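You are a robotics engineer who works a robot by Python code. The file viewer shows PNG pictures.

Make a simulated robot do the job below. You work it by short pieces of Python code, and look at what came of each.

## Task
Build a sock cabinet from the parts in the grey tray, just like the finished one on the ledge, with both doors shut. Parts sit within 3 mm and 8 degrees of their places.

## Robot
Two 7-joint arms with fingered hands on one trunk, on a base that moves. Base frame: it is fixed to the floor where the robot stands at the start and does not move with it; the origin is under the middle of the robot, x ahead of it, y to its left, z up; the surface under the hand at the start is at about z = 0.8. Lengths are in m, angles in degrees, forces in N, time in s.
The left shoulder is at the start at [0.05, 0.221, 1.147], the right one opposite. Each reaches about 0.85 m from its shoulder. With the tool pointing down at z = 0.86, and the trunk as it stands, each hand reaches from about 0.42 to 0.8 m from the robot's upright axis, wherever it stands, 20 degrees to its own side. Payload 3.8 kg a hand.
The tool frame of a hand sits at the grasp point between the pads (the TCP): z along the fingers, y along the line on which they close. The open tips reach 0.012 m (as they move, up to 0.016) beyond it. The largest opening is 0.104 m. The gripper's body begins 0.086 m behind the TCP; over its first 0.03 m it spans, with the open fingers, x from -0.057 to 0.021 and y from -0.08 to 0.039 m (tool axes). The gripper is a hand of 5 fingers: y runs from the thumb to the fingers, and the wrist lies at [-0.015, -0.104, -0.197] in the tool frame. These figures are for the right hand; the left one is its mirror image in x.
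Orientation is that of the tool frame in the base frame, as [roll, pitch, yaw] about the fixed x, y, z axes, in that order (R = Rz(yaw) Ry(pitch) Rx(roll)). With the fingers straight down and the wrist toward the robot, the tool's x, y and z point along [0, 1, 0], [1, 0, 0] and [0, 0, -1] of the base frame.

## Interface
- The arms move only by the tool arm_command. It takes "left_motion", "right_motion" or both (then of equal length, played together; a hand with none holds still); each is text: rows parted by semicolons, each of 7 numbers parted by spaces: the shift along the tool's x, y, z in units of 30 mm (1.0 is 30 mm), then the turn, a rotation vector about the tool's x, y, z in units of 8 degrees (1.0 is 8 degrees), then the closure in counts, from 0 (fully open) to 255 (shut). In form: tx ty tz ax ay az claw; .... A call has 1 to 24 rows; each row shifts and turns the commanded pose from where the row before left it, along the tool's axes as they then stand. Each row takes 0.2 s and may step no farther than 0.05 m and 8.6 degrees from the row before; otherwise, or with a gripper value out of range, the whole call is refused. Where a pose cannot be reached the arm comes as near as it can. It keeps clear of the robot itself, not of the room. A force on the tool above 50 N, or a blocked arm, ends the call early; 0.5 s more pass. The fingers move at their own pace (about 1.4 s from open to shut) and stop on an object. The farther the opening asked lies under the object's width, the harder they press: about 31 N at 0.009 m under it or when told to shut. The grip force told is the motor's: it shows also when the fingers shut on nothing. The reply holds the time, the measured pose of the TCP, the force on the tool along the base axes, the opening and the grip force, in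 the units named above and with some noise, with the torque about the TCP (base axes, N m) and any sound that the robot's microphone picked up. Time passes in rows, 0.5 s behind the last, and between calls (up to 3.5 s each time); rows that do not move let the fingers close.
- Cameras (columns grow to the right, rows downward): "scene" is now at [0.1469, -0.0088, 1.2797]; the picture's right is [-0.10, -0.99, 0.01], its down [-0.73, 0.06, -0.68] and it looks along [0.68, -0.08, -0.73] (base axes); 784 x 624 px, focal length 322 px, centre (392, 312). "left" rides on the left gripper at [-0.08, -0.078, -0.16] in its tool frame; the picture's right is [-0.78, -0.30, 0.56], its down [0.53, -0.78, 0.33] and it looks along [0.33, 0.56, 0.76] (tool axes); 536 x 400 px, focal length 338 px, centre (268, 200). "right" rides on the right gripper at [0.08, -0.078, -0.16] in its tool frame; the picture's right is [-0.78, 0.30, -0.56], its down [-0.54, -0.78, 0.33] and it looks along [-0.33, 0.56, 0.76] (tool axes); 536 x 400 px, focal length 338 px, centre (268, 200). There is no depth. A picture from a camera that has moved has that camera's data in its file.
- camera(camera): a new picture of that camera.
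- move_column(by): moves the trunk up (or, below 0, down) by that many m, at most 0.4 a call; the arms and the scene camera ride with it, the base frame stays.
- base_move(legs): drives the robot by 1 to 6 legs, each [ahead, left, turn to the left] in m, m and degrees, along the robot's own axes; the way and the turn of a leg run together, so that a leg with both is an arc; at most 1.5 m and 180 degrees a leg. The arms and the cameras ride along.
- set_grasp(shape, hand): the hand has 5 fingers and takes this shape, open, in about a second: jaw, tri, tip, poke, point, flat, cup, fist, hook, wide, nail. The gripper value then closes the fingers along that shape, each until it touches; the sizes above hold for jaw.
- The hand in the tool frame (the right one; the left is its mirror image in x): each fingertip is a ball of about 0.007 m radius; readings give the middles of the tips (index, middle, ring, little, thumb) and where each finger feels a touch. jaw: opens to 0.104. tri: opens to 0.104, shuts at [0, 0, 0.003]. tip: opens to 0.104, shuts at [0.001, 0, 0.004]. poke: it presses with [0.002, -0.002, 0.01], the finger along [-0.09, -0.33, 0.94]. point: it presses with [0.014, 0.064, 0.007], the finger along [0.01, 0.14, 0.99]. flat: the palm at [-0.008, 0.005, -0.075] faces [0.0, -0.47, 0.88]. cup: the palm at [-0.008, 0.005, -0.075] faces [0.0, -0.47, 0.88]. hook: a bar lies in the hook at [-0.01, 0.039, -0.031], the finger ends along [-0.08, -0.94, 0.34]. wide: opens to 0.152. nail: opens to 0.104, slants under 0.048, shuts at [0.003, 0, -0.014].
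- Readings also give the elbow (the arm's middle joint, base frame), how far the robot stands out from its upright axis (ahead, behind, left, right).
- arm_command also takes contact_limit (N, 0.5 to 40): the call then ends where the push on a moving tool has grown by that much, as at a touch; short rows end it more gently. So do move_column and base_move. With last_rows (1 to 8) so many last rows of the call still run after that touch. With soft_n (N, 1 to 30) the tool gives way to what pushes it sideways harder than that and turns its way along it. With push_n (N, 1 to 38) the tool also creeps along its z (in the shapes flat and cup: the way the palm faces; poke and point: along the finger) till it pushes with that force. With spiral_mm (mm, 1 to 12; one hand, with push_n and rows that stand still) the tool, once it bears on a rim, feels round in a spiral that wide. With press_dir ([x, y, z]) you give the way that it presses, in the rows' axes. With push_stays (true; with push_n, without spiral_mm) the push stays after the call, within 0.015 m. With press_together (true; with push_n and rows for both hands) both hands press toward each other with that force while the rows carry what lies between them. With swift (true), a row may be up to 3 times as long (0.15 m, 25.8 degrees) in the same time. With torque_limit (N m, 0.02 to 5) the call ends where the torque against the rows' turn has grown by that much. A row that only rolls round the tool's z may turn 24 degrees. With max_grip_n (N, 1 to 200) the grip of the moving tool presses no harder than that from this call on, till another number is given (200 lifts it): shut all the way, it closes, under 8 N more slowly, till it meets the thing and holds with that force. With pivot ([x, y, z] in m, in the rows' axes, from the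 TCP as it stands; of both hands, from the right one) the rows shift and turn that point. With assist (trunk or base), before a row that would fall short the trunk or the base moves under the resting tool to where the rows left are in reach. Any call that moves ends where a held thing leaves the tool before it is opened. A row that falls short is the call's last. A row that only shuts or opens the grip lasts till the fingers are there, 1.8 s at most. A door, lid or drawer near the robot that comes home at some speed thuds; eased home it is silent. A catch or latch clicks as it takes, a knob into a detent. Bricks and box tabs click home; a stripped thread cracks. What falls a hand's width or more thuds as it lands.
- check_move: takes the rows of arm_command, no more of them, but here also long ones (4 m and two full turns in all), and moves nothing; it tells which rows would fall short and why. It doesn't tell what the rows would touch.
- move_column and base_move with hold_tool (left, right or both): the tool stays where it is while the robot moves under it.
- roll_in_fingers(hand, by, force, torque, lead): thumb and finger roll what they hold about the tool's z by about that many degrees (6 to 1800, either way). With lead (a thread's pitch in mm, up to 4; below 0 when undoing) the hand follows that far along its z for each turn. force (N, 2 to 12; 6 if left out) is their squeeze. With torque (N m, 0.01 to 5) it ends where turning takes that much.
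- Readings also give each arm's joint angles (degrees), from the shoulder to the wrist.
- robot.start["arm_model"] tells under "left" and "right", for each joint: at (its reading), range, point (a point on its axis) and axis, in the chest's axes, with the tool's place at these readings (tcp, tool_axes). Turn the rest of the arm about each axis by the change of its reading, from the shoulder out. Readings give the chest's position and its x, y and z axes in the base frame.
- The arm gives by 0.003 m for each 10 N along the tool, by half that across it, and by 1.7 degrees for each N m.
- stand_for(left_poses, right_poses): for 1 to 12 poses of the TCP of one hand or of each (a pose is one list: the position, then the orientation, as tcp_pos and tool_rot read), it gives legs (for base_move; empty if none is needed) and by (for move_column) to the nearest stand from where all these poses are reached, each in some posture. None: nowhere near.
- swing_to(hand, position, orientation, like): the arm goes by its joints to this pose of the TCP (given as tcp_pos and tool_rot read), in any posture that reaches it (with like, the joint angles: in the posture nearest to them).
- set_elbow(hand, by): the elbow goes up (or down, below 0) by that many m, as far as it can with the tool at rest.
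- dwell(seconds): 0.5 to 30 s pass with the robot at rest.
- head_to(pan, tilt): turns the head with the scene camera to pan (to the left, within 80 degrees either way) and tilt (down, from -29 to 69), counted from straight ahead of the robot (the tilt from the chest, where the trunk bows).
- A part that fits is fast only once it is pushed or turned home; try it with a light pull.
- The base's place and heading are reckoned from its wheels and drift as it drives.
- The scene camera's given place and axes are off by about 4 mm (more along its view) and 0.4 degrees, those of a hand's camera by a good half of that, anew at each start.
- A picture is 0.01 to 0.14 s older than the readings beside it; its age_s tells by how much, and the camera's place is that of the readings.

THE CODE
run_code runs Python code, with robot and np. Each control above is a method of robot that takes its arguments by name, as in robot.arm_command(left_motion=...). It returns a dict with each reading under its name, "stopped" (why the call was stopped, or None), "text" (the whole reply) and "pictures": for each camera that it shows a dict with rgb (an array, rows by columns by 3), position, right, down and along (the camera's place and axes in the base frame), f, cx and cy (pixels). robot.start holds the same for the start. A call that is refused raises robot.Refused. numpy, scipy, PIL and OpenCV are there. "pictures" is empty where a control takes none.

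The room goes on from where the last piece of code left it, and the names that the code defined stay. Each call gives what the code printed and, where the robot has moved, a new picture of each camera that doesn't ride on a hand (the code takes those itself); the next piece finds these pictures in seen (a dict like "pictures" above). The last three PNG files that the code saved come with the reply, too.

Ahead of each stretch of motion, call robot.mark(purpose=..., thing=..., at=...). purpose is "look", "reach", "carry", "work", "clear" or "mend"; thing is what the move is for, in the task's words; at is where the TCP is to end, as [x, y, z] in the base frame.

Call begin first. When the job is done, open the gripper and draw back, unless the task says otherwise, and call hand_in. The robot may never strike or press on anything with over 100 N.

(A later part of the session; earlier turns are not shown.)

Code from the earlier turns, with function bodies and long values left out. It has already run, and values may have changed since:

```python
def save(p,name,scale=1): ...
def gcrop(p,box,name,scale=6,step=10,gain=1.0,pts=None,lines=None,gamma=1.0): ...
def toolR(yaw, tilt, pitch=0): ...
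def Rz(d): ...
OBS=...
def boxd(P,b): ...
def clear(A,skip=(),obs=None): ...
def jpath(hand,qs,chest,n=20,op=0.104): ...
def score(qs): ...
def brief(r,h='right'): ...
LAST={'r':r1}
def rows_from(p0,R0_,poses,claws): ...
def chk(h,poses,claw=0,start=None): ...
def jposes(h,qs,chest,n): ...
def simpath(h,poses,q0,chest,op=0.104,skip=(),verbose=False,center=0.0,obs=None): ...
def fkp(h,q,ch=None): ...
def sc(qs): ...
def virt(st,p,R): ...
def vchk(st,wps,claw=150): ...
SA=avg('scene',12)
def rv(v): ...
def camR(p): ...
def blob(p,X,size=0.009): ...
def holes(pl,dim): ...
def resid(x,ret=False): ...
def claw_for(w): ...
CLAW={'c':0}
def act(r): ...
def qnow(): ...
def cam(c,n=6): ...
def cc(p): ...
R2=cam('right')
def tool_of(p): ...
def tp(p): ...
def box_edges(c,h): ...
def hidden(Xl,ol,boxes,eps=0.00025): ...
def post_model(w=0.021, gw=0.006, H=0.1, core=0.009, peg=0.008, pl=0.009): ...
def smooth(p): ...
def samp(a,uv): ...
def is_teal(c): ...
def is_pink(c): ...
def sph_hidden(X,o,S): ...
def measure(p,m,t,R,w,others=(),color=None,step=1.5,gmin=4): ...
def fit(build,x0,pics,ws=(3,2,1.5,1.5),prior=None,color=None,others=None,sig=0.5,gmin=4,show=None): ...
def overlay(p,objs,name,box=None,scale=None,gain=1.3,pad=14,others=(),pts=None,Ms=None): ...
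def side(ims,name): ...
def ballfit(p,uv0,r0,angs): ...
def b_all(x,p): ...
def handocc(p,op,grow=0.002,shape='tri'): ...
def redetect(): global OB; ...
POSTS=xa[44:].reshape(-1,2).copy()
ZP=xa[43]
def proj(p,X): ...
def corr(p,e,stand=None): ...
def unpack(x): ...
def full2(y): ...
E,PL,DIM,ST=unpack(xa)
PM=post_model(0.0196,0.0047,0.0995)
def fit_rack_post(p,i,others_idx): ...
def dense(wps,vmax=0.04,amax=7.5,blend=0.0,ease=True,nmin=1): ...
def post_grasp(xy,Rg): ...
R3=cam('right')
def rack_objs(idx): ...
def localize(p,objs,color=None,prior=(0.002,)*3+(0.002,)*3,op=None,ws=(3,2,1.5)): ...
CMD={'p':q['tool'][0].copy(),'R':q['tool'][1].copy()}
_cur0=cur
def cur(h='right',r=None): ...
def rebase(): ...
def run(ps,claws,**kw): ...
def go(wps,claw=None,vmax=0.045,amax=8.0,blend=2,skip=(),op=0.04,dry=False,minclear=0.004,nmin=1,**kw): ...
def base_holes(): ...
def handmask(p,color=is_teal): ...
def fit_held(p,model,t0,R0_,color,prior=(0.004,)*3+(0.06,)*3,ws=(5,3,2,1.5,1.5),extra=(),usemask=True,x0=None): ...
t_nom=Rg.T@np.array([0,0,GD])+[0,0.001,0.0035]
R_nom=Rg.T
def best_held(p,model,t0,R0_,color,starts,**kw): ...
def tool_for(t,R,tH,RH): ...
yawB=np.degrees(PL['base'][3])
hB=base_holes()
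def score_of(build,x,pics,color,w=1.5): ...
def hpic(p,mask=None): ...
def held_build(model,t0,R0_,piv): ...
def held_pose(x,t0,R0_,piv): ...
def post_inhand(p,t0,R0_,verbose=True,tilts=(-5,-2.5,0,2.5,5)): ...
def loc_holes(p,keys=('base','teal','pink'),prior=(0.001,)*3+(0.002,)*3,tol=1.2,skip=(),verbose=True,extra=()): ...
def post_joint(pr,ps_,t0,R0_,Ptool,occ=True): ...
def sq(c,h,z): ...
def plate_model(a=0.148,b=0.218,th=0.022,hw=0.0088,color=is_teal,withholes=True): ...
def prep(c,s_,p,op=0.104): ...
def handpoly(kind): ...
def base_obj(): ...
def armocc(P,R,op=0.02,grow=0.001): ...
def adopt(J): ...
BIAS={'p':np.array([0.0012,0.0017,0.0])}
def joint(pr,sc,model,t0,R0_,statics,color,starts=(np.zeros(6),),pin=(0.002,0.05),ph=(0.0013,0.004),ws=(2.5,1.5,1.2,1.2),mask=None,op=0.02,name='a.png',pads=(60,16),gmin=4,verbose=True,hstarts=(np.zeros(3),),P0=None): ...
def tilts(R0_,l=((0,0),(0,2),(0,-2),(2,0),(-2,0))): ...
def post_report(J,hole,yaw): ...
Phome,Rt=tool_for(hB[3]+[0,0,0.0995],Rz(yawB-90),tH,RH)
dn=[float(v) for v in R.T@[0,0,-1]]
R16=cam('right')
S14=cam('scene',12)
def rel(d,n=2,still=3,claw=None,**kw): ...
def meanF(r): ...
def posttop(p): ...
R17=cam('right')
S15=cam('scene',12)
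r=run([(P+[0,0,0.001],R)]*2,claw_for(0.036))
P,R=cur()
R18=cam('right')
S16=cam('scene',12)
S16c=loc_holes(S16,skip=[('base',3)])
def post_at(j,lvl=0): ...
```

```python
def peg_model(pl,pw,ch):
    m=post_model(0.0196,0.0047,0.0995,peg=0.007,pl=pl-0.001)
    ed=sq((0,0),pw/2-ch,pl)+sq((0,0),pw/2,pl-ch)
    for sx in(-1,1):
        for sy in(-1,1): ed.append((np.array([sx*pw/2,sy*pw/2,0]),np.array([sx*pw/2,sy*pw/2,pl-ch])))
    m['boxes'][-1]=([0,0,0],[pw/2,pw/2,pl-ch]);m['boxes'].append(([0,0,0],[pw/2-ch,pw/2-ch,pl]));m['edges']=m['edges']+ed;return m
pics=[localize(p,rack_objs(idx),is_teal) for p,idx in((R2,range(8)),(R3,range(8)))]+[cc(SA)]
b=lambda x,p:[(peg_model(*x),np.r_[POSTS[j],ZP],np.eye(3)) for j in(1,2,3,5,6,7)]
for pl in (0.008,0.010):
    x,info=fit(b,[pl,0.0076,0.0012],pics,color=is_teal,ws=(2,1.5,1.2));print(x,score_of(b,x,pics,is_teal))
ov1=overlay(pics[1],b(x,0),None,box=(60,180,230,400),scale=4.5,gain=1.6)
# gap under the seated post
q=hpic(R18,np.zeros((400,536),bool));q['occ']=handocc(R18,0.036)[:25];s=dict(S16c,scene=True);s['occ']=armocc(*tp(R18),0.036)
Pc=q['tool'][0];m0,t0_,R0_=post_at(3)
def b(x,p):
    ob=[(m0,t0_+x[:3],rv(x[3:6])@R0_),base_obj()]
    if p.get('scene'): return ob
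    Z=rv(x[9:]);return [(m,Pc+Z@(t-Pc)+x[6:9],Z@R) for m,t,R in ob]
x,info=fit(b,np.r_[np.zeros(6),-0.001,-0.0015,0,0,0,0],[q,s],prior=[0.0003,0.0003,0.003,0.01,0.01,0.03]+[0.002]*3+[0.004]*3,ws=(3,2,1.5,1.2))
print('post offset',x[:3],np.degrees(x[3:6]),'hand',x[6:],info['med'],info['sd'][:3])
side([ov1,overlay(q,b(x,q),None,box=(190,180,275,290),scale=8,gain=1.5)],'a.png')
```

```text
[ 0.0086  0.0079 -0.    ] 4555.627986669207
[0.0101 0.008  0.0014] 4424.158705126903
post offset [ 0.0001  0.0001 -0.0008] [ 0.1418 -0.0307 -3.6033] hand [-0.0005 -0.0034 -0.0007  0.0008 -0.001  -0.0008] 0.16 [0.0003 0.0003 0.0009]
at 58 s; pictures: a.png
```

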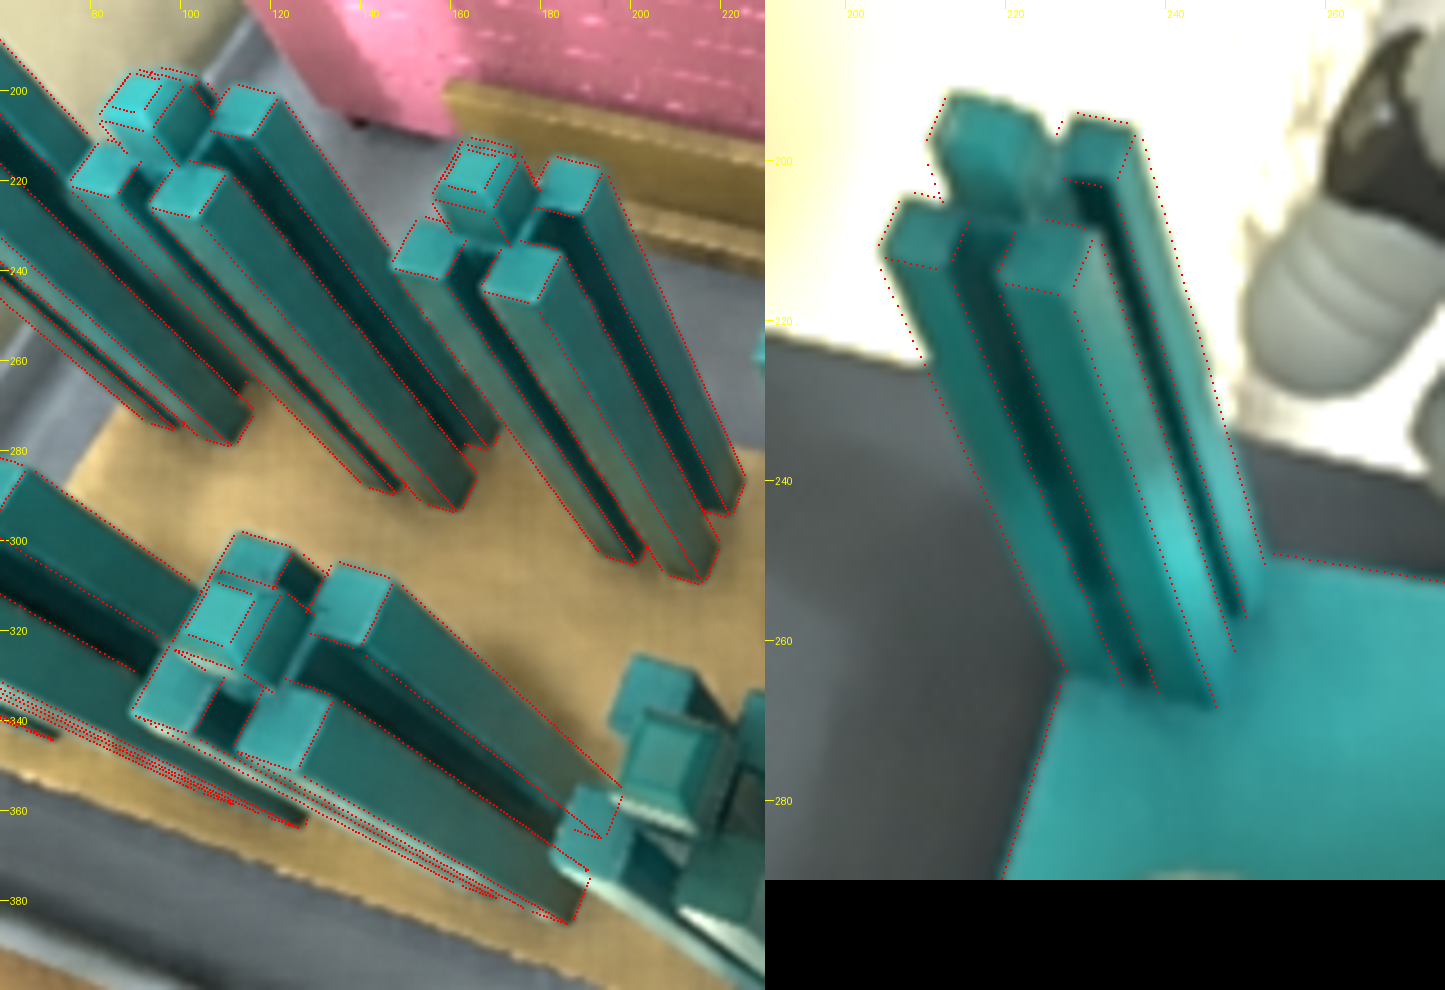

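```python
RACK=[0,1,2,3,5,6,7];BIAS_RACK=np.array([0,0.0003,0.001])
def add_post_obs(j,lvl=0):
    h=base_holes()[j];OBS['post%d_%d'%(j,lvl)]=([h[0]-0.011,h[1]-0.011,0.82],[h[0]+0.011,h[1]+0.011,h[2]+0.11+lvl*0.1215])
add_post_obs(3)
def pick_post(i,via,name,Rg=toolR(0,40),force=12):
    rebase();CMD['p']=CMD['p']+BIAS_RACK
    g=post_grasp(POSTS[i],Rg)
    robot.mark(purpose="reach",thing=name+" in the grey tray",at=[float(v) for v in g])
    go(list(via)+[(g-0.075*Rg[:,2],Rg),(g-0.03*Rg[:,2],Rg,0.025),(g,Rg,0.015)],claw=claw_for(0.031),skip=('posts','rack'),blend=1.5,op=0.036)
    p=cam('right');q=localize(p,rack_objs(RACK),is_teal);P,R=q['tool'];print('at',(P-g)*1000,'n',q['info']['n'],q['info']['med'],'bias',(P-(tp(p)[0]+p['read']['right_tcp_pos'])/2)*1000)
    CMD['p'],CMD['R']=P.copy(),R.copy()
    assert np.linalg.norm(P-g)<0.005 and q['info']['med']<0.45
    g2=g+Rg@[0,-0.0005,0]
    r=run([(g2,Rg)]*3,[CLAW['c'],255,255],max_grip_n=force);print([r['right_fingertips'][j] for j in(0,1,4)])
    RACK.remove(i);return r
r=pick_post(0,[([0.5,-0.3,1.0],toolR(-70,40)),([0.47,-0.05,0.99],toolR(-25,40))],'second post')
R19=cam('right');gcrop(R19,(180,180,330,380),'a.png',4.5)
```

```text
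t 62.1 stop None | right [0.4309, 0.1683, 0.8936] [-179.8, -39.9, 89.9] F [0.4, -0.6, 0.0] w 0.0329 g 0.0 q [55.8, 14.7, -70.1, 108.4, -161.8, 66.5, -83.4]
    right joints allow a turn about the tool's z of: [220.0, -180.0]
at [-0.3919  0.7594 -1.4416] n 2625 0.26 bias [-0.2601  0.5367  1.4367]
t 63.7 stop None | right [0.4317, 0.1685, 0.8967] [-179.8, -39.9, 89.9] F [0.7, 0.2, 0.8] w 0.016 g 12.2 q [55.9, 14.8, -70.0, 108.6, -161.7, 66.7, -83.4]
    right_mean force: [-0.11, -0.01, 0.14] | right_touch: [[0.0082, 0.0081, 0.0041], [-0.0093, 0.0083, 0.0041], -, -, [0.0, -0.0117, 0.0021]] | right joints allow a turn about the tool's z of: [220.0, -180.0]
[[0.0077, 0.013, 0.0043], [-0.0092, 0.0126, 0.0038], [0.0012, -0.017, 0.0035]]
at 64 s; pictures: scene, a.png
```

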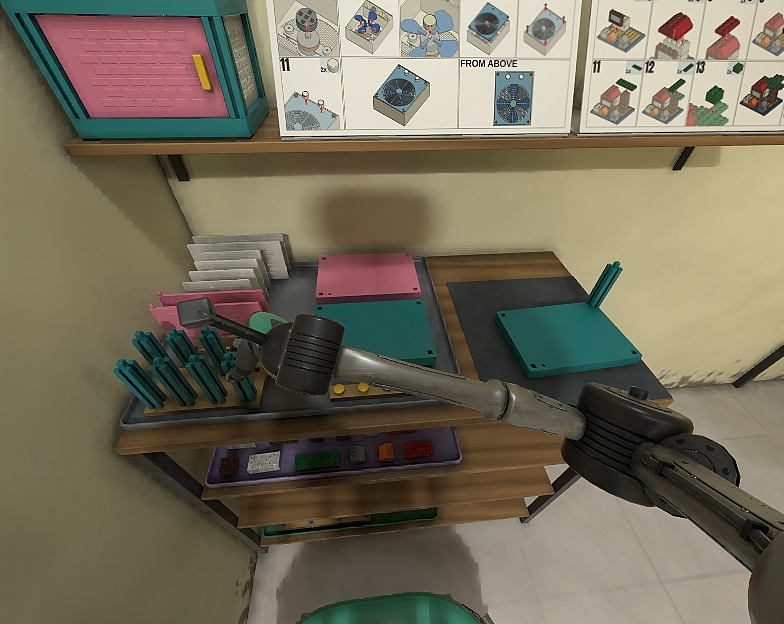

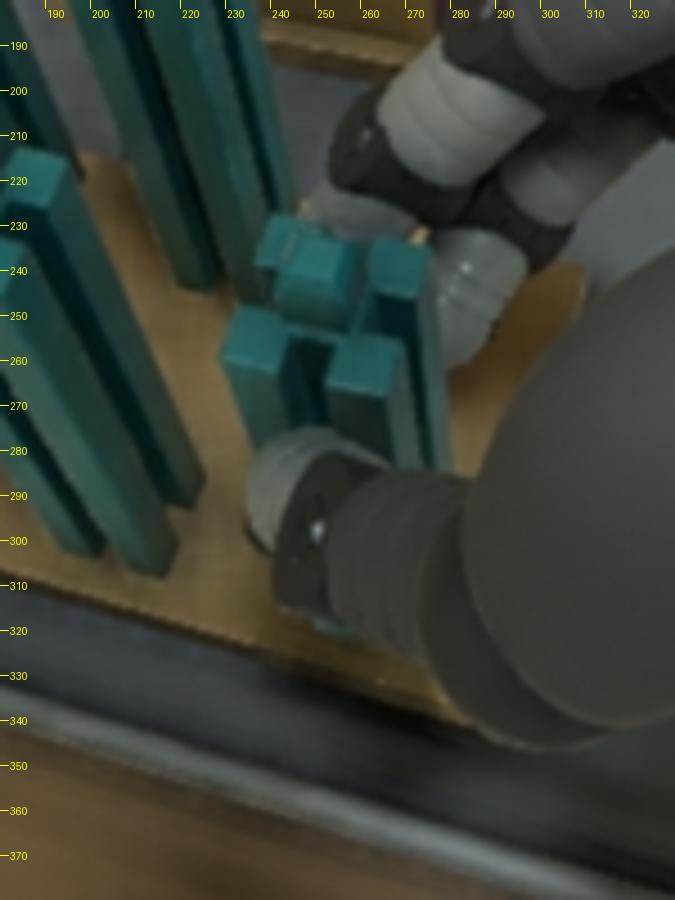

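```python
STAT=[base_obj(),post_at(3)]
HP=0.0995
def carry_post(j,name,lvl=0,via=None,hole=None,yaw=None):
    hole=base_holes()[j] if hole is None else hole;yaw=yawB if yaw is None else yaw
    Pt,Rt=tool_for(hole+[0,0,HP+0.010+0.006],Rz(yaw-90),t_nom+[0,-0.001,0],R_nom);P,R=cur()
    robot.mark(purpose="carry",thing=name,at=[float(v) for v in Pt-[0,0,0.016]])
    Pt=Pt-BIAS['p']+BIAS_RACK
    W=[(P+[0,0,0.016],R,0.01),(P+[0,-0.02,0.05],R,0.03)]+via+[(Pt+[-0.005,0.02,0.025],Rt),(Pt,Rt,0.02)]
    go(W,skip=('posts','rack'),blend=1.5,op=0.02);print([LAST['r']['right_fingertips'][k] for k in(0,1,4)])
def meas_post(hole,yaw,skip,t0=None,R0_=None,keys=('base','teal','pink')):
    p=cam('right');s=loc_holes(cam('scene',12),keys=keys,skip=skip)
    t_,R_,_,_=post_inhand(p,t_nom if t0 is None else t0,R_nom if R0_ is None else R0_,tilts=(-2,0,2),verbose=False)
    J=joint(p,s,PM,t_,R_,STAT,is_teal,starts=tilts(R_),ws=(2,1.5,1.2));post_report(J,hole,yaw-90);J['pics']=(p,s);return J
BIAS['p']=np.array([0.001,0.002,0.0])
carry_post(2,"second post to the base plate's rear left hole",via=[([0.48,-0.05,0.98],toolR(-35,40))])
J=meas_post(hB[2],yawB,[('base',3),('base',2)])
```

```text
t 67.7 stop None | right [0.5655, -0.3025, 0.9251] [-179.5, -39.9, 3.6] F [0.0, 0.8, -0.6] w 0.015 g 12.0 q [78.3, 56.4, -80.3, 111.8, -154.0, 96.8, -27.0]
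    right_touch: [[0.008, 0.0063, 0.0047], [-0.009, 0.0065, 0.0045], -, -, [-0.0003, -0.0127, 0.002]] | right joints allow a turn about the tool's z of: [280.0, -20.0]
[[0.0078, 0.0121, 0.0037], [-0.0096, 0.0134, 0.0042], [-0.0003, -0.0179, 0.0032]]
holes 12 shift px [ 0.11 -0.1 ] rms 0.1
scores [714, 714, 709, 702, 694] inhand [ 0.0134 -0.0015 -0.0133] d [-0.  -0.  -0.1] hand shift [ 0.0001  0.0003 -0.    ] [-0.15  0.15  0.01] n 1084 med 0.2
peg tip - hole mm [-0.1  3.   6.6] rot [ 1.06 -0.31  1.78]
at 68 s; pictures: scene, a.png
```

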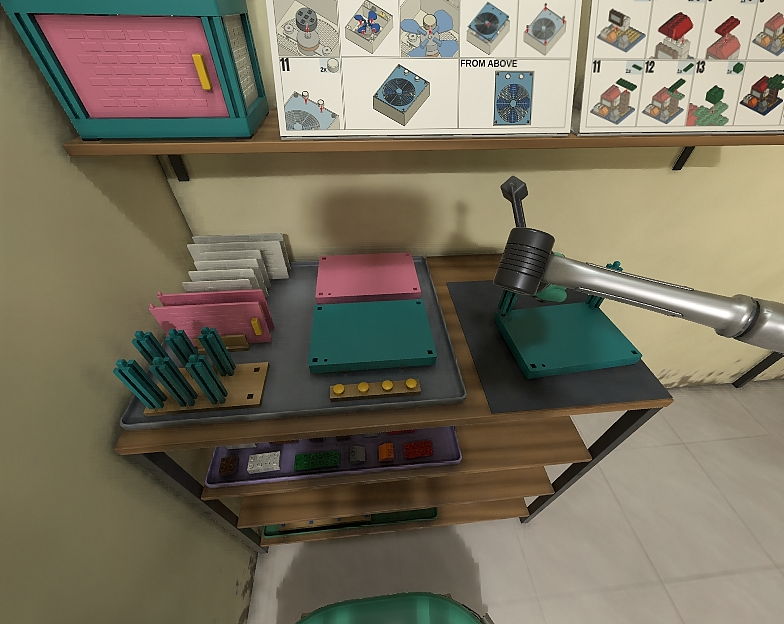

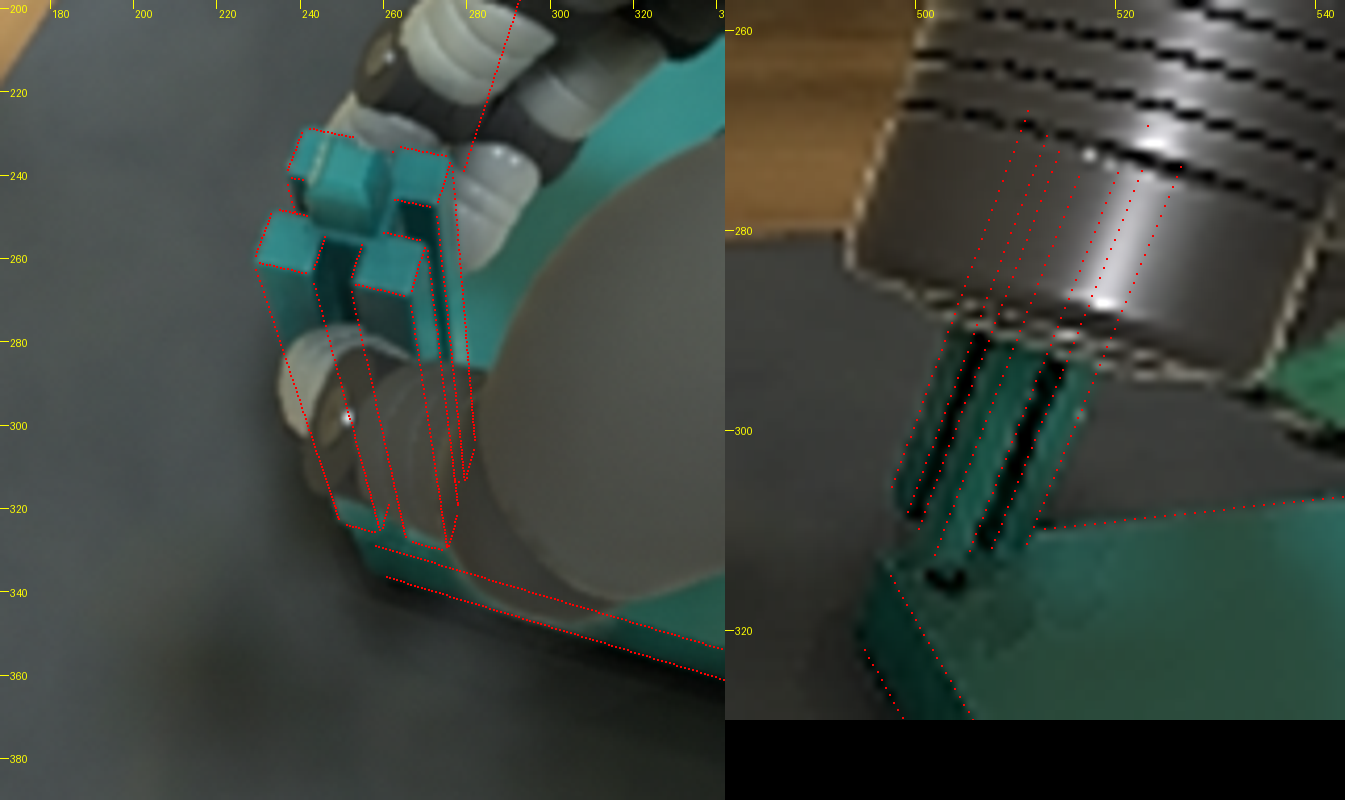

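```python
def insert_post(J,hole,yaw,name):
    adopt(J);z0=(LAST['r']['right_tcp_pos'][2]+tp(J['pics'][0])[0][2])/2
    Ph,Rt=tool_for(hole+[0,0,HP],Rz(yaw-90),J['t'],J['R'])
    robot.mark(purpose="carry",thing=name,at=[float(v) for v in Ph])
    hz=min(cur()[0][2]-Ph[2],0.0135);P0=cur()[0]
    ps=dense([cur(),(Ph+[0,0,max(hz,0.0125)],Rt,0.003),(Ph+[0,0,-0.0065],Rt,0.0035)],blend=0,ease=False,amax=1.5)
    r=run(ps,255,contact_limit=4)
    z1=(r['right_tcp_pos'][2]+_cur0()[0][2])/2;left=(P0[2]+z1-z0-Ph[2])*1000;print('above home mm',round(left,1),'F',r['right_ft_force'])
    return left
def release(w=0.036,back=0.035,name=''):
    P,R=cur();robot.mark(purpose="clear",thing=name,at=[float(v) for v in P-back*R[:,2]])
    r=run([(P,R)],claw_for(w));return [(P-back*R[:,2]+[0,0,0.004],R,0.02)]
left=insert_post(J,hB[2],yawB,"second post into the rear left hole")
p=cam('right');s=cam('scene',8);side([gcrop(p,(200,200,320,350),None,5,gain=1.4),gcrop(s,(480,265,550,335),None,10,gain=1.5)],'a.png')
```

```text
t 70.0 stop stopped in row 8 (right hand): the force on the tool changed by as much as was asked; the commanded pose now lies on the row's line, as far along as the tool got | right [0.5652, -0.3053, 0.9093] [178.9, -39.9, 2.8] F [-0.1, -0.1, 1.0] w 0.0151 g 12.6 q [77.1, 54.7, -81.4, 109.9, -155.8, 97.8, -25.2]
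    right_touch: [[0.0074, 0.0076, 0.0044], [-0.008, 0.007, 0.0023], -, -, [-0.0015, -0.0125, 0.0027]] | right joints allow a turn about the tool's z of: [270.0, -20.0] | stopped in row 8 (right hand): the force on the tool changed by as much as was asked; the commanded pose now lies on the row's line, as far along as the tool got
above home mm -0.7 F [-0.1, -0.1, 1.0]
at 70 s; pictures: scene, a.png
```

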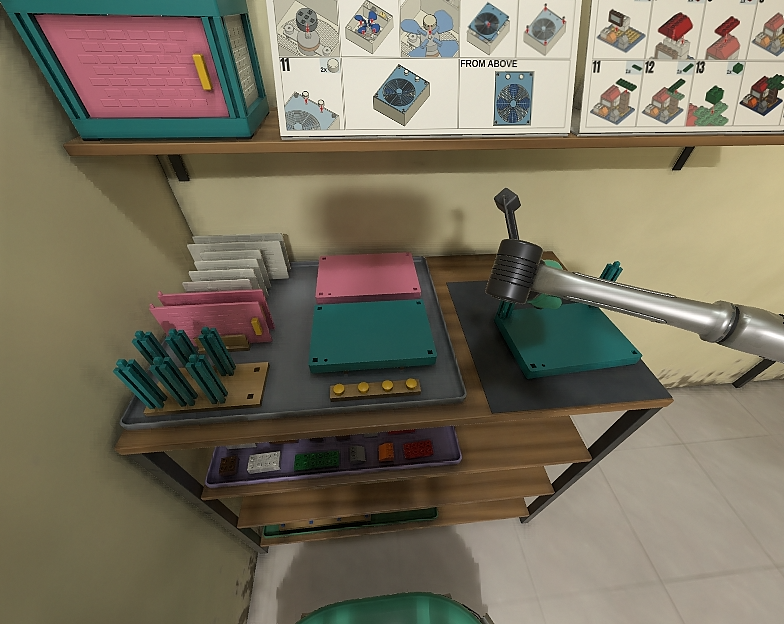

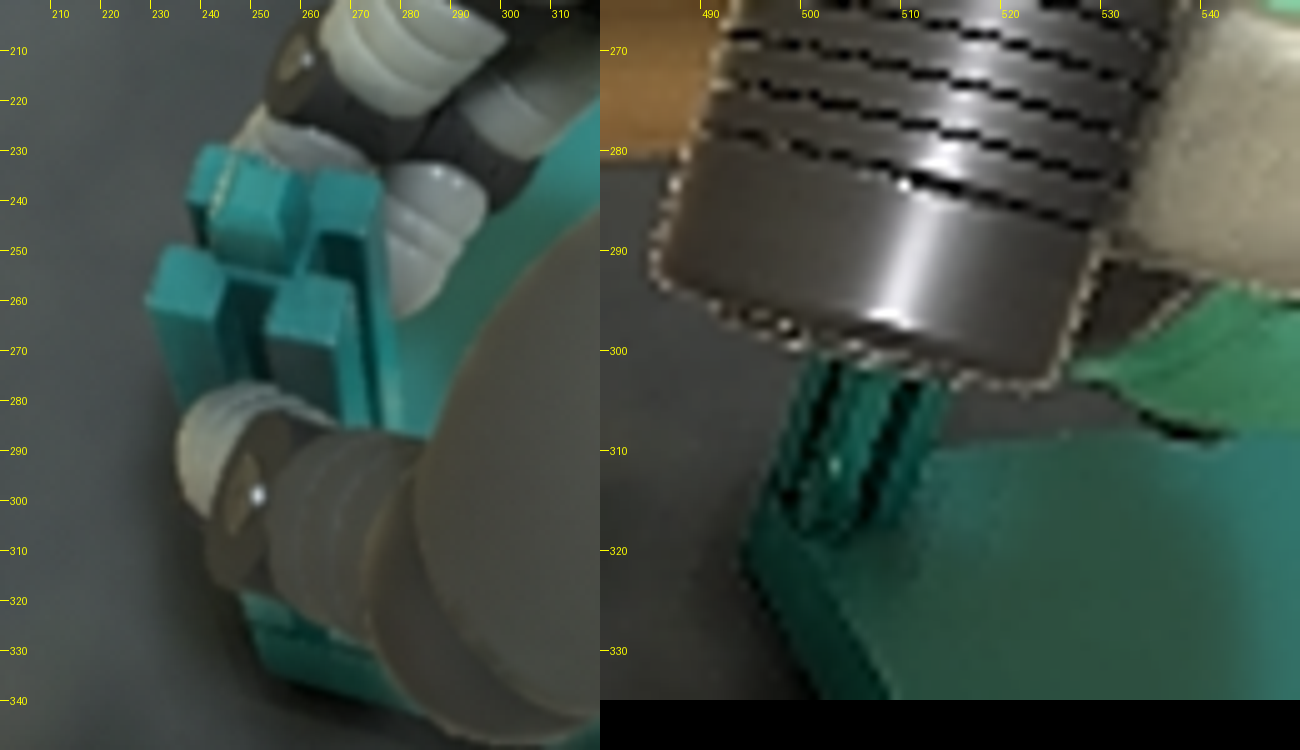

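```python
def release(w=0.036,back=0.035,name='',press=0.007):
    P,R=cur()
    if press:
        robot.mark(purpose="work",thing="press "+name+" home",at=[float(v) for v in P])
        run([(P-[0,0,z],R) for z in (press*0.6,press,press,0.0005)],255)
    robot.mark(purpose="clear",thing=name,at=[float(v) for v in P-back*R[:,2]])
    r=run([(P,R)],claw_for(w));rebase();P,R=cur();return [(P-back*R[:,2]+[0,0,0.004]+BIAS_RACK,R,0.02)]
out=release(name='second post');add_post_obs(2);STAT.append(post_at(2))
P,R=cur();del OBS['post2_0']
r=pick_post(5,out+[(P+[-0.05,0.04,0.06],R),([0.49,-0.05,0.99],toolR(-30,40))],'third post');add_post_obs(2)
carry_post(1,"third post to the base plate's front right hole",via=[([0.48,-0.05,0.98],toolR(-35,40)),([0.46,-0.3,0.98],toolR(-75,40))])
J=meas_post(hB[1],yawB,[('base',3),('base',2),('base',1)])
```

```text
t 71.1 stop None | right [0.565, -0.3052, 0.909] [178.9, -39.9, 2.8] F [0.4, -0.5, 2.6] w 0.0152 g 11.6 q [77.0, 54.7, -81.4, 110.0, -155.9, 97.9, -25.2]
    right_touch: [[0.0079, 0.0076, 0.0042], [-0.0089, 0.0073, 0.0032], -, -, [-0.0009, -0.0127, 0.0018]] | right joints allow a turn about the tool's z of: [270.0, -20.0]
t 72.8 stop None | right [0.5656, -0.3053, 0.9077] [178.9, -39.8, 2.8] F [-0.9, 1.0, 0.3] w 0.0363 g 0.0 q [77.0, 54.7, -81.4, 109.9, -155.9, 97.8, -25.2]
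    right joints allow a turn about the tool's z of: [270.0, -20.0]
t 77.4 stop None | right [0.4815, 0.2159, 0.8953] [-179.4, -39.6, 89.3] F [-0.5, 0.4, -0.3] w 0.0312 g 0.1 q [85.7, 7.4, -94.8, 90.3, -147.0, 51.1, -62.9]
    right joints allow a turn about the tool's z of: [100.0, -140.0]
at [-1.8741  1.3115 -0.5968] n 2053 0.28 bias [0.2905 1.2251 1.361 ]
t 79.3 stop None | right [0.4835, 0.2142, 0.8966] [179.9, -40.0, 90.3] F [0.8, 0.8, 0.0] w 0.0169 g 11.2 q [85.6, 8.1, -94.9, 90.6, -147.6, 50.1, -63.1]
    right_mean force: [0.35, 0.26, -0.1] | right_touch: [[0.0089, 0.0108, 0.004], [-0.0083, 0.011, 0.003], -, -, [0.0, -0.0084, 0.0024]] | right joints allow a turn about the tool's z of: [100.0, -130.0]
[[0.0093, 0.015, 0.0043], [-0.0079, 0.0162, 0.0039], [-0.0001, -0.0141, 0.0019]]
t 84.8 stop None | right [0.456, -0.5097, 0.9241] [-179.7, -40.5, 4.5] F [-0.2, 0.2, -0.8] w 0.0178 g 11.6 q [81.2, 100.5, -88.8, 124.9, -151.5, 65.6, -35.1]
    right_touch: [[0.0083, 0.0101, 0.0034], [-0.0091, 0.0102, 0.0027], -, -, [-0.0003, -0.0101, 0.0018]] | right joints allow a turn about the tool's z of: [320.0, -10.0]
[[0.0074, 0.0145, 0.0039], [-0.0094, 0.0153, 0.0038], [0.001, -0.0143, 0.0018]]
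holes 12 shift px [ 0.13 -0.04] rms 0.11
scores [1353, 1353, 1352, 1340, 1249] inhand [ 0.0134  0.003  -0.0123] d [ 0.1  0.3 -0.1] hand shift [ 0.0004 -0.0001  0.0002] [ 0.18  0.05 -0.09] n 1838 med 0.21
peg tip - hole mm [5.4 2.5 5. ] rot [ 3.39 -0.53  2.6 ]
at 85 s; pictures: scene, a.png
```

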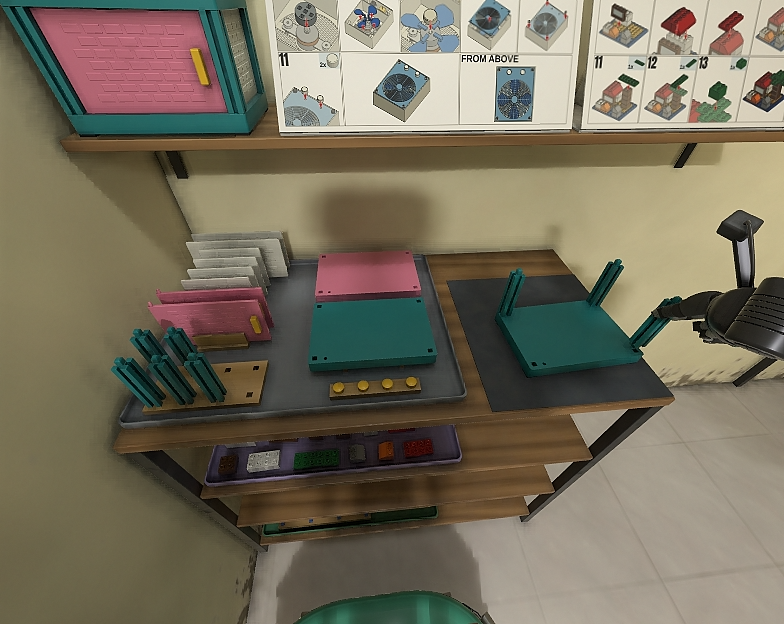

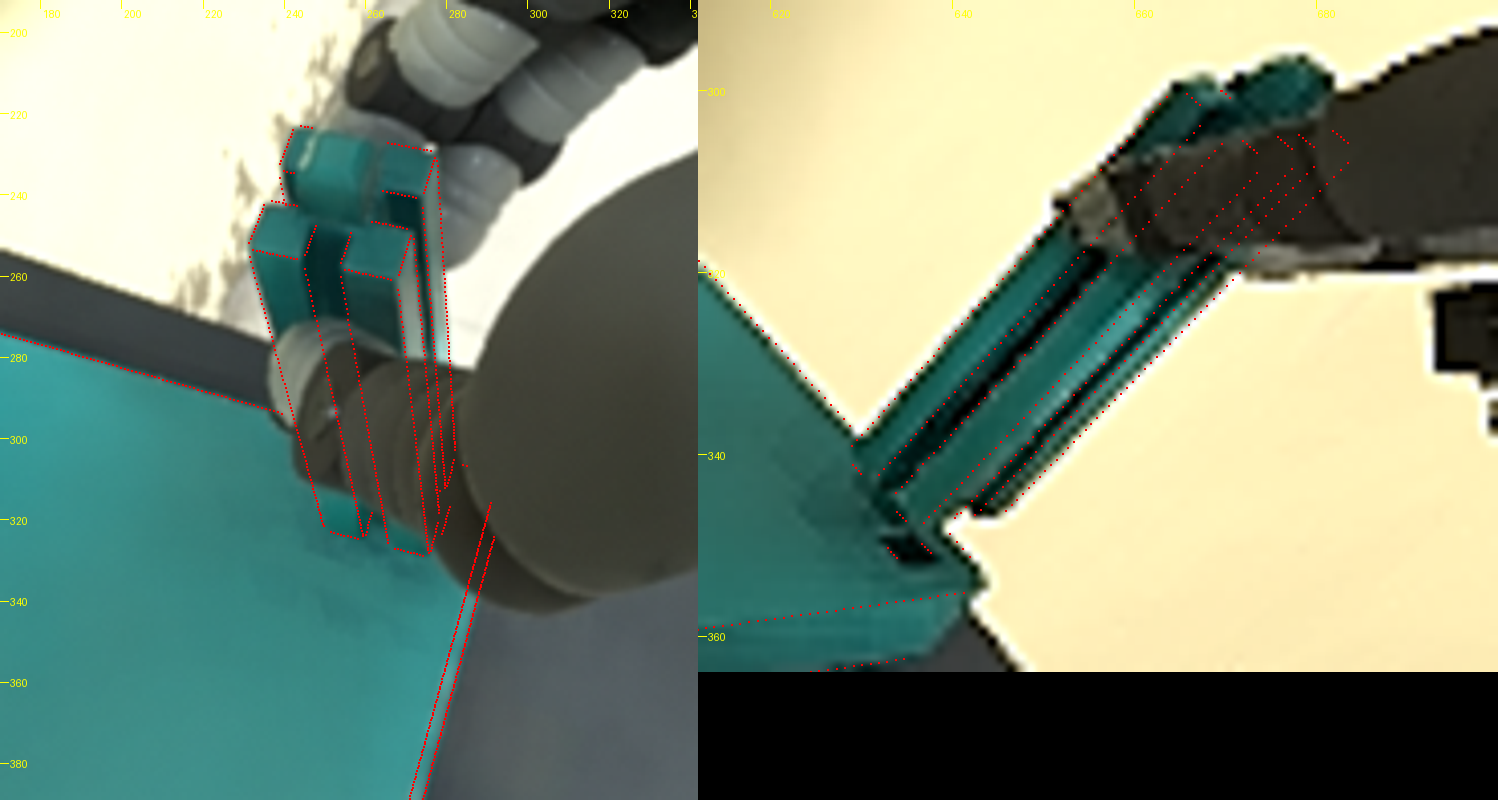

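```python
left=insert_post(J,hB[1],yawB,"third post into the front right hole")
p=cam('right');s=cam('scene',8);side([gcrop(p,(200,200,320,350),None,5,gain=1.4),gcrop(s,(615,295,695,370),None,10,gain=1.3)],'a.png')
```

```text
t 87.3 stop stopped in row 9 (right hand): the force on the tool changed by as much as was asked; the commanded pose now lies on the row's line, as far along as the tool got | right [0.4514, -0.5069, 0.9079] [176.0, -39.6, 4.3] F [0.2, -0.2, 2.0] w 0.0156 g 11.6 q [78.9, 97.4, -89.8, 125.3, -156.7, 71.5, -30.3]
    right_touch: [[0.008, 0.0098, 0.003], [-0.0077, 0.0099, 0.0036], -, -, [0.0007, -0.0101, 0.0035]] | right joints allow a turn about the tool's z of: [310.0, -10.0] | stopped in row 9 (right hand): the force on the tool changed by as much as was asked; the commanded pose now lies on the row's line, as far along as the tool got
above home mm -2.1 F [0.2, -0.2, 2.0]
at 87 s; pictures: scene, a.png
```

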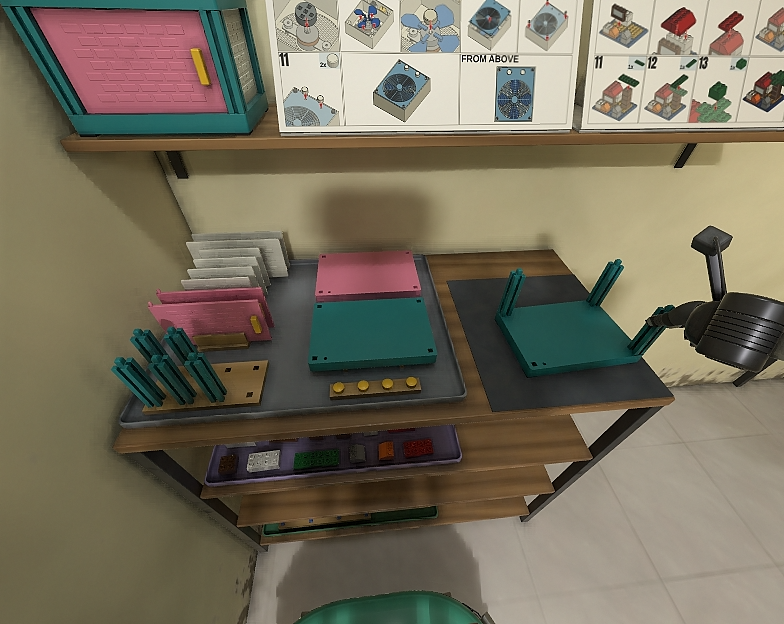

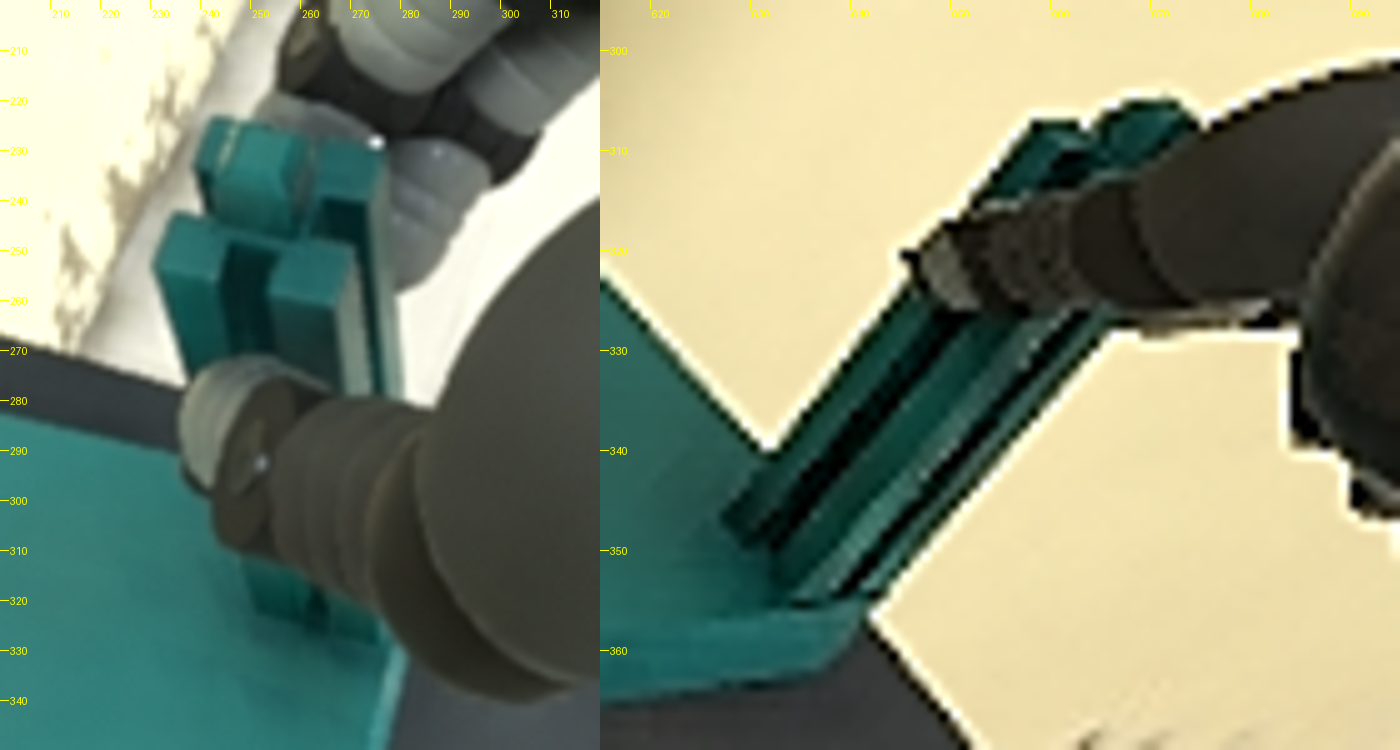

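```python
out=release(name='third post');STAT.append(post_at(1))
P,R=cur()
r=pick_post(1,out+[(P+[-0.015,0.03,0.07],R),([0.47,-0.3,1.0],toolR(-65,40)),([0.47,-0.05,0.99],toolR(-25,40))],'fourth post');add_post_obs(1)
carry_post(0,"fourth post to the base plate's front left hole",via=[([0.47,-0.03,0.98],toolR(-30,40)),([0.465,-0.2,0.96],toolR(-62,40))])
J=meas_post(hB[0],yawB,[('base',k) for k in range(5)])
```

```text
t 88.4 stop None | right [0.4515, -0.5069, 0.9077] [176.2, -39.6, 4.0] F [0.2, 0.9, 1.3] w 0.0155 g 12.0 q [78.6, 97.5, -89.5, 125.4, -156.6, 71.5, -30.4]
    right_touch: [[0.0082, 0.0102, 0.0036], [-0.0074, 0.0096, 0.0037], -, -, [0.0001, -0.0097, 0.0025]] | right joints allow a turn about the tool's z of: [310.0, -10.0]
t 90.1 stop None | right [0.4516, -0.507, 0.9074] [176.0, -39.6, 4.3] F [0.1, 0.1, -0.4] w 0.0349 g 0.1 q [78.6, 97.4, -89.5, 125.3, -156.6, 71.6, -30.3]
    right joints allow a turn about the tool's z of: [310.0, -10.0]
t 95.1 stop None | right [0.4295, 0.2159, 0.895] [-179.9, -39.6, 90.0] F [-0.4, -0.8, 0.1] w 0.031 g 0.1 q [81.4, 9.2, -92.0, 100.8, -153.3, 60.1, -60.2]
    right joints allow a turn about the tool's z of: [300.0, -180.0]
at [-0.0906  0.7241  0.0053] n 1750 0.28 bias [0.2072 0.4711 1.5246]
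t 97.0 stop None | right [0.4293, 0.2152, 0.8951] [179.9, -40.1, 90.1] F [0.3, 0.4, 0.5] w 0.0178 g 12.0 q [81.1, 9.5, -92.0, 101.2, -153.9, 59.7, -59.8]
    right_mean force: [0.05, -0.05, 0.14] | right_touch: [[0.0079, 0.0088, 0.0038], [-0.009, 0.009, 0.0028], -, -, [-0.0002, -0.0107, 0.0023]] | right joints allow a turn about the tool's z of: [310.0, -180.0]
[[0.0082, 0.0139, 0.004], [-0.0089, 0.0134, 0.0035], [0.0004, -0.0155, 0.0014]]
t 101.3 stop None | right [0.4376, -0.3122, 0.9234] [-179.5, -39.7, 3.8] F [-0.1, 0.1, 0.1] w 0.0167 g 12.2 q [75.8, 73.5, -83.4, 139.4, -154.3, 103.8, -17.7]
    right_touch: [[0.0078, 0.0088, 0.0036], [-0.0086, 0.0087, 0.0028], -, -, [-0.0003, -0.011, 0.003]] | right joints allow a turn about the tool's z of: [290.0, -10.0]
[[0.0082, 0.0139, 0.004], [-0.0089, 0.0134, 0.0035], [0.0001, -0.0161, 0.0027]]
holes 10 shift px [ 0.15 -0.1 ] rms 0.11
scores [1534, 1532, 1532, 1532, 1479] inhand [ 0.0125  0.0002 -0.0137] d [ 0.9 -0.5  0.9] hand shift [0.0004 0.0006 0.0012] [-0.11  0.2  -0.17] n 2274 med 0.21
peg tip - hole mm [-0.8  0.1  6.6] rot [ 0.1   0.04 -0.47]
at 101 s; pictures: scene, a.png
```

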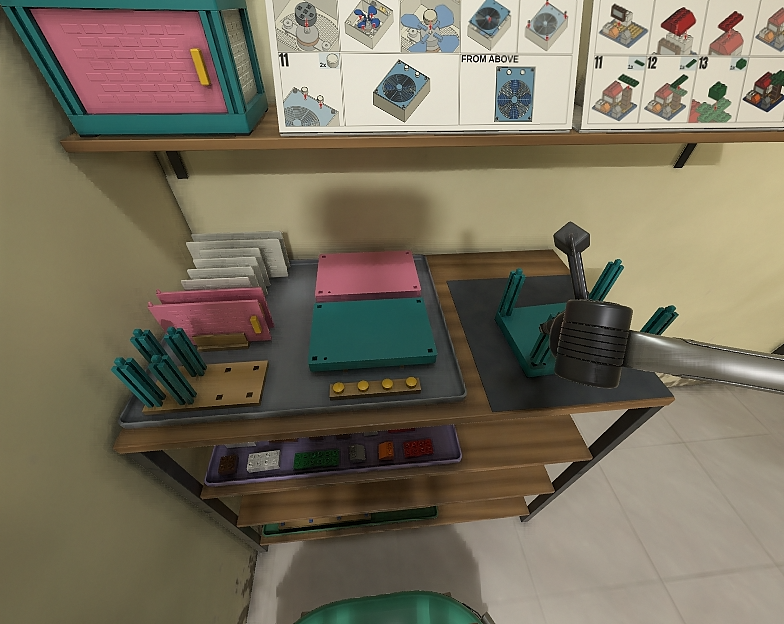

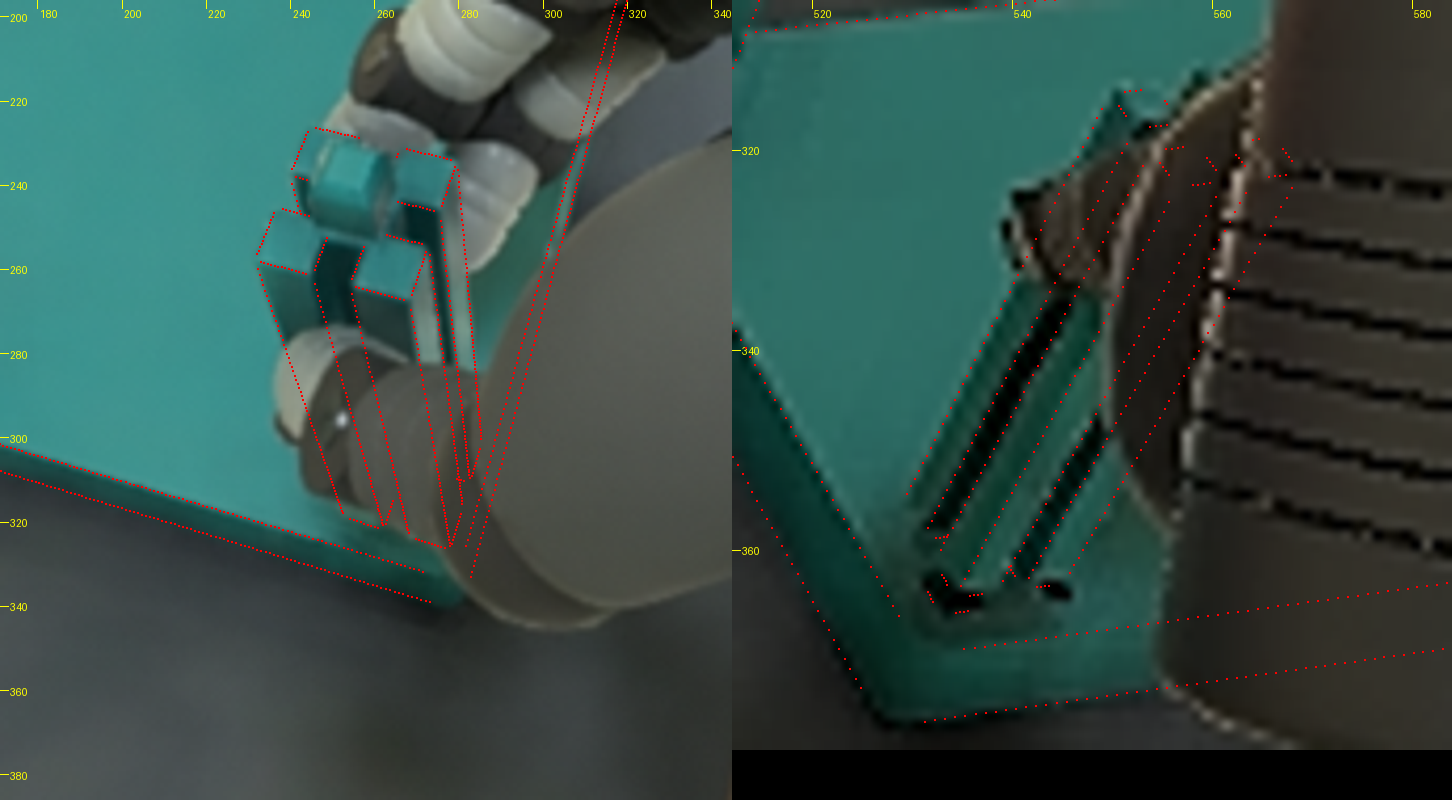

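```python
left=insert_post(J,hB[0],yawB,"fourth post into the front left hole")
p=cam('right');s=cam('scene',8);side([gcrop(p,(200,200,320,350),None,5,gain=1.4),gcrop(s,(505,305,585,380),None,10,gain=1.5)],'a.png')
```

```text
t 103.3 stop stopped in row 7 (right hand): the force on the tool changed by as much as was asked; the commanded pose now lies on the row's line, as far along as the tool got | right [0.4392, -0.3108, 0.9084] [179.9, -39.7, 4.7] F [-0.7, 0.0, 0.6] w 0.0167 g 11.9 q [73.9, 72.9, -84.8, 138.2, -157.2, 102.5, -17.1]
    right_touch: [[0.0076, 0.0085, 0.0033], [-0.0096, 0.0088, 0.0036], -, -, [-0.0004, -0.0108, 0.0022]] | right joints allow a turn about the tool's z of: [250.0, -10.0] | stopped in row 7 (right hand): the force on the tool changed by as much as was asked; the commanded pose now lies on the row's line, as far along as the tool got
above home mm 0.0 F [-0.7, 0.0, 0.6]
at 103 s; pictures: scene, a.png
```

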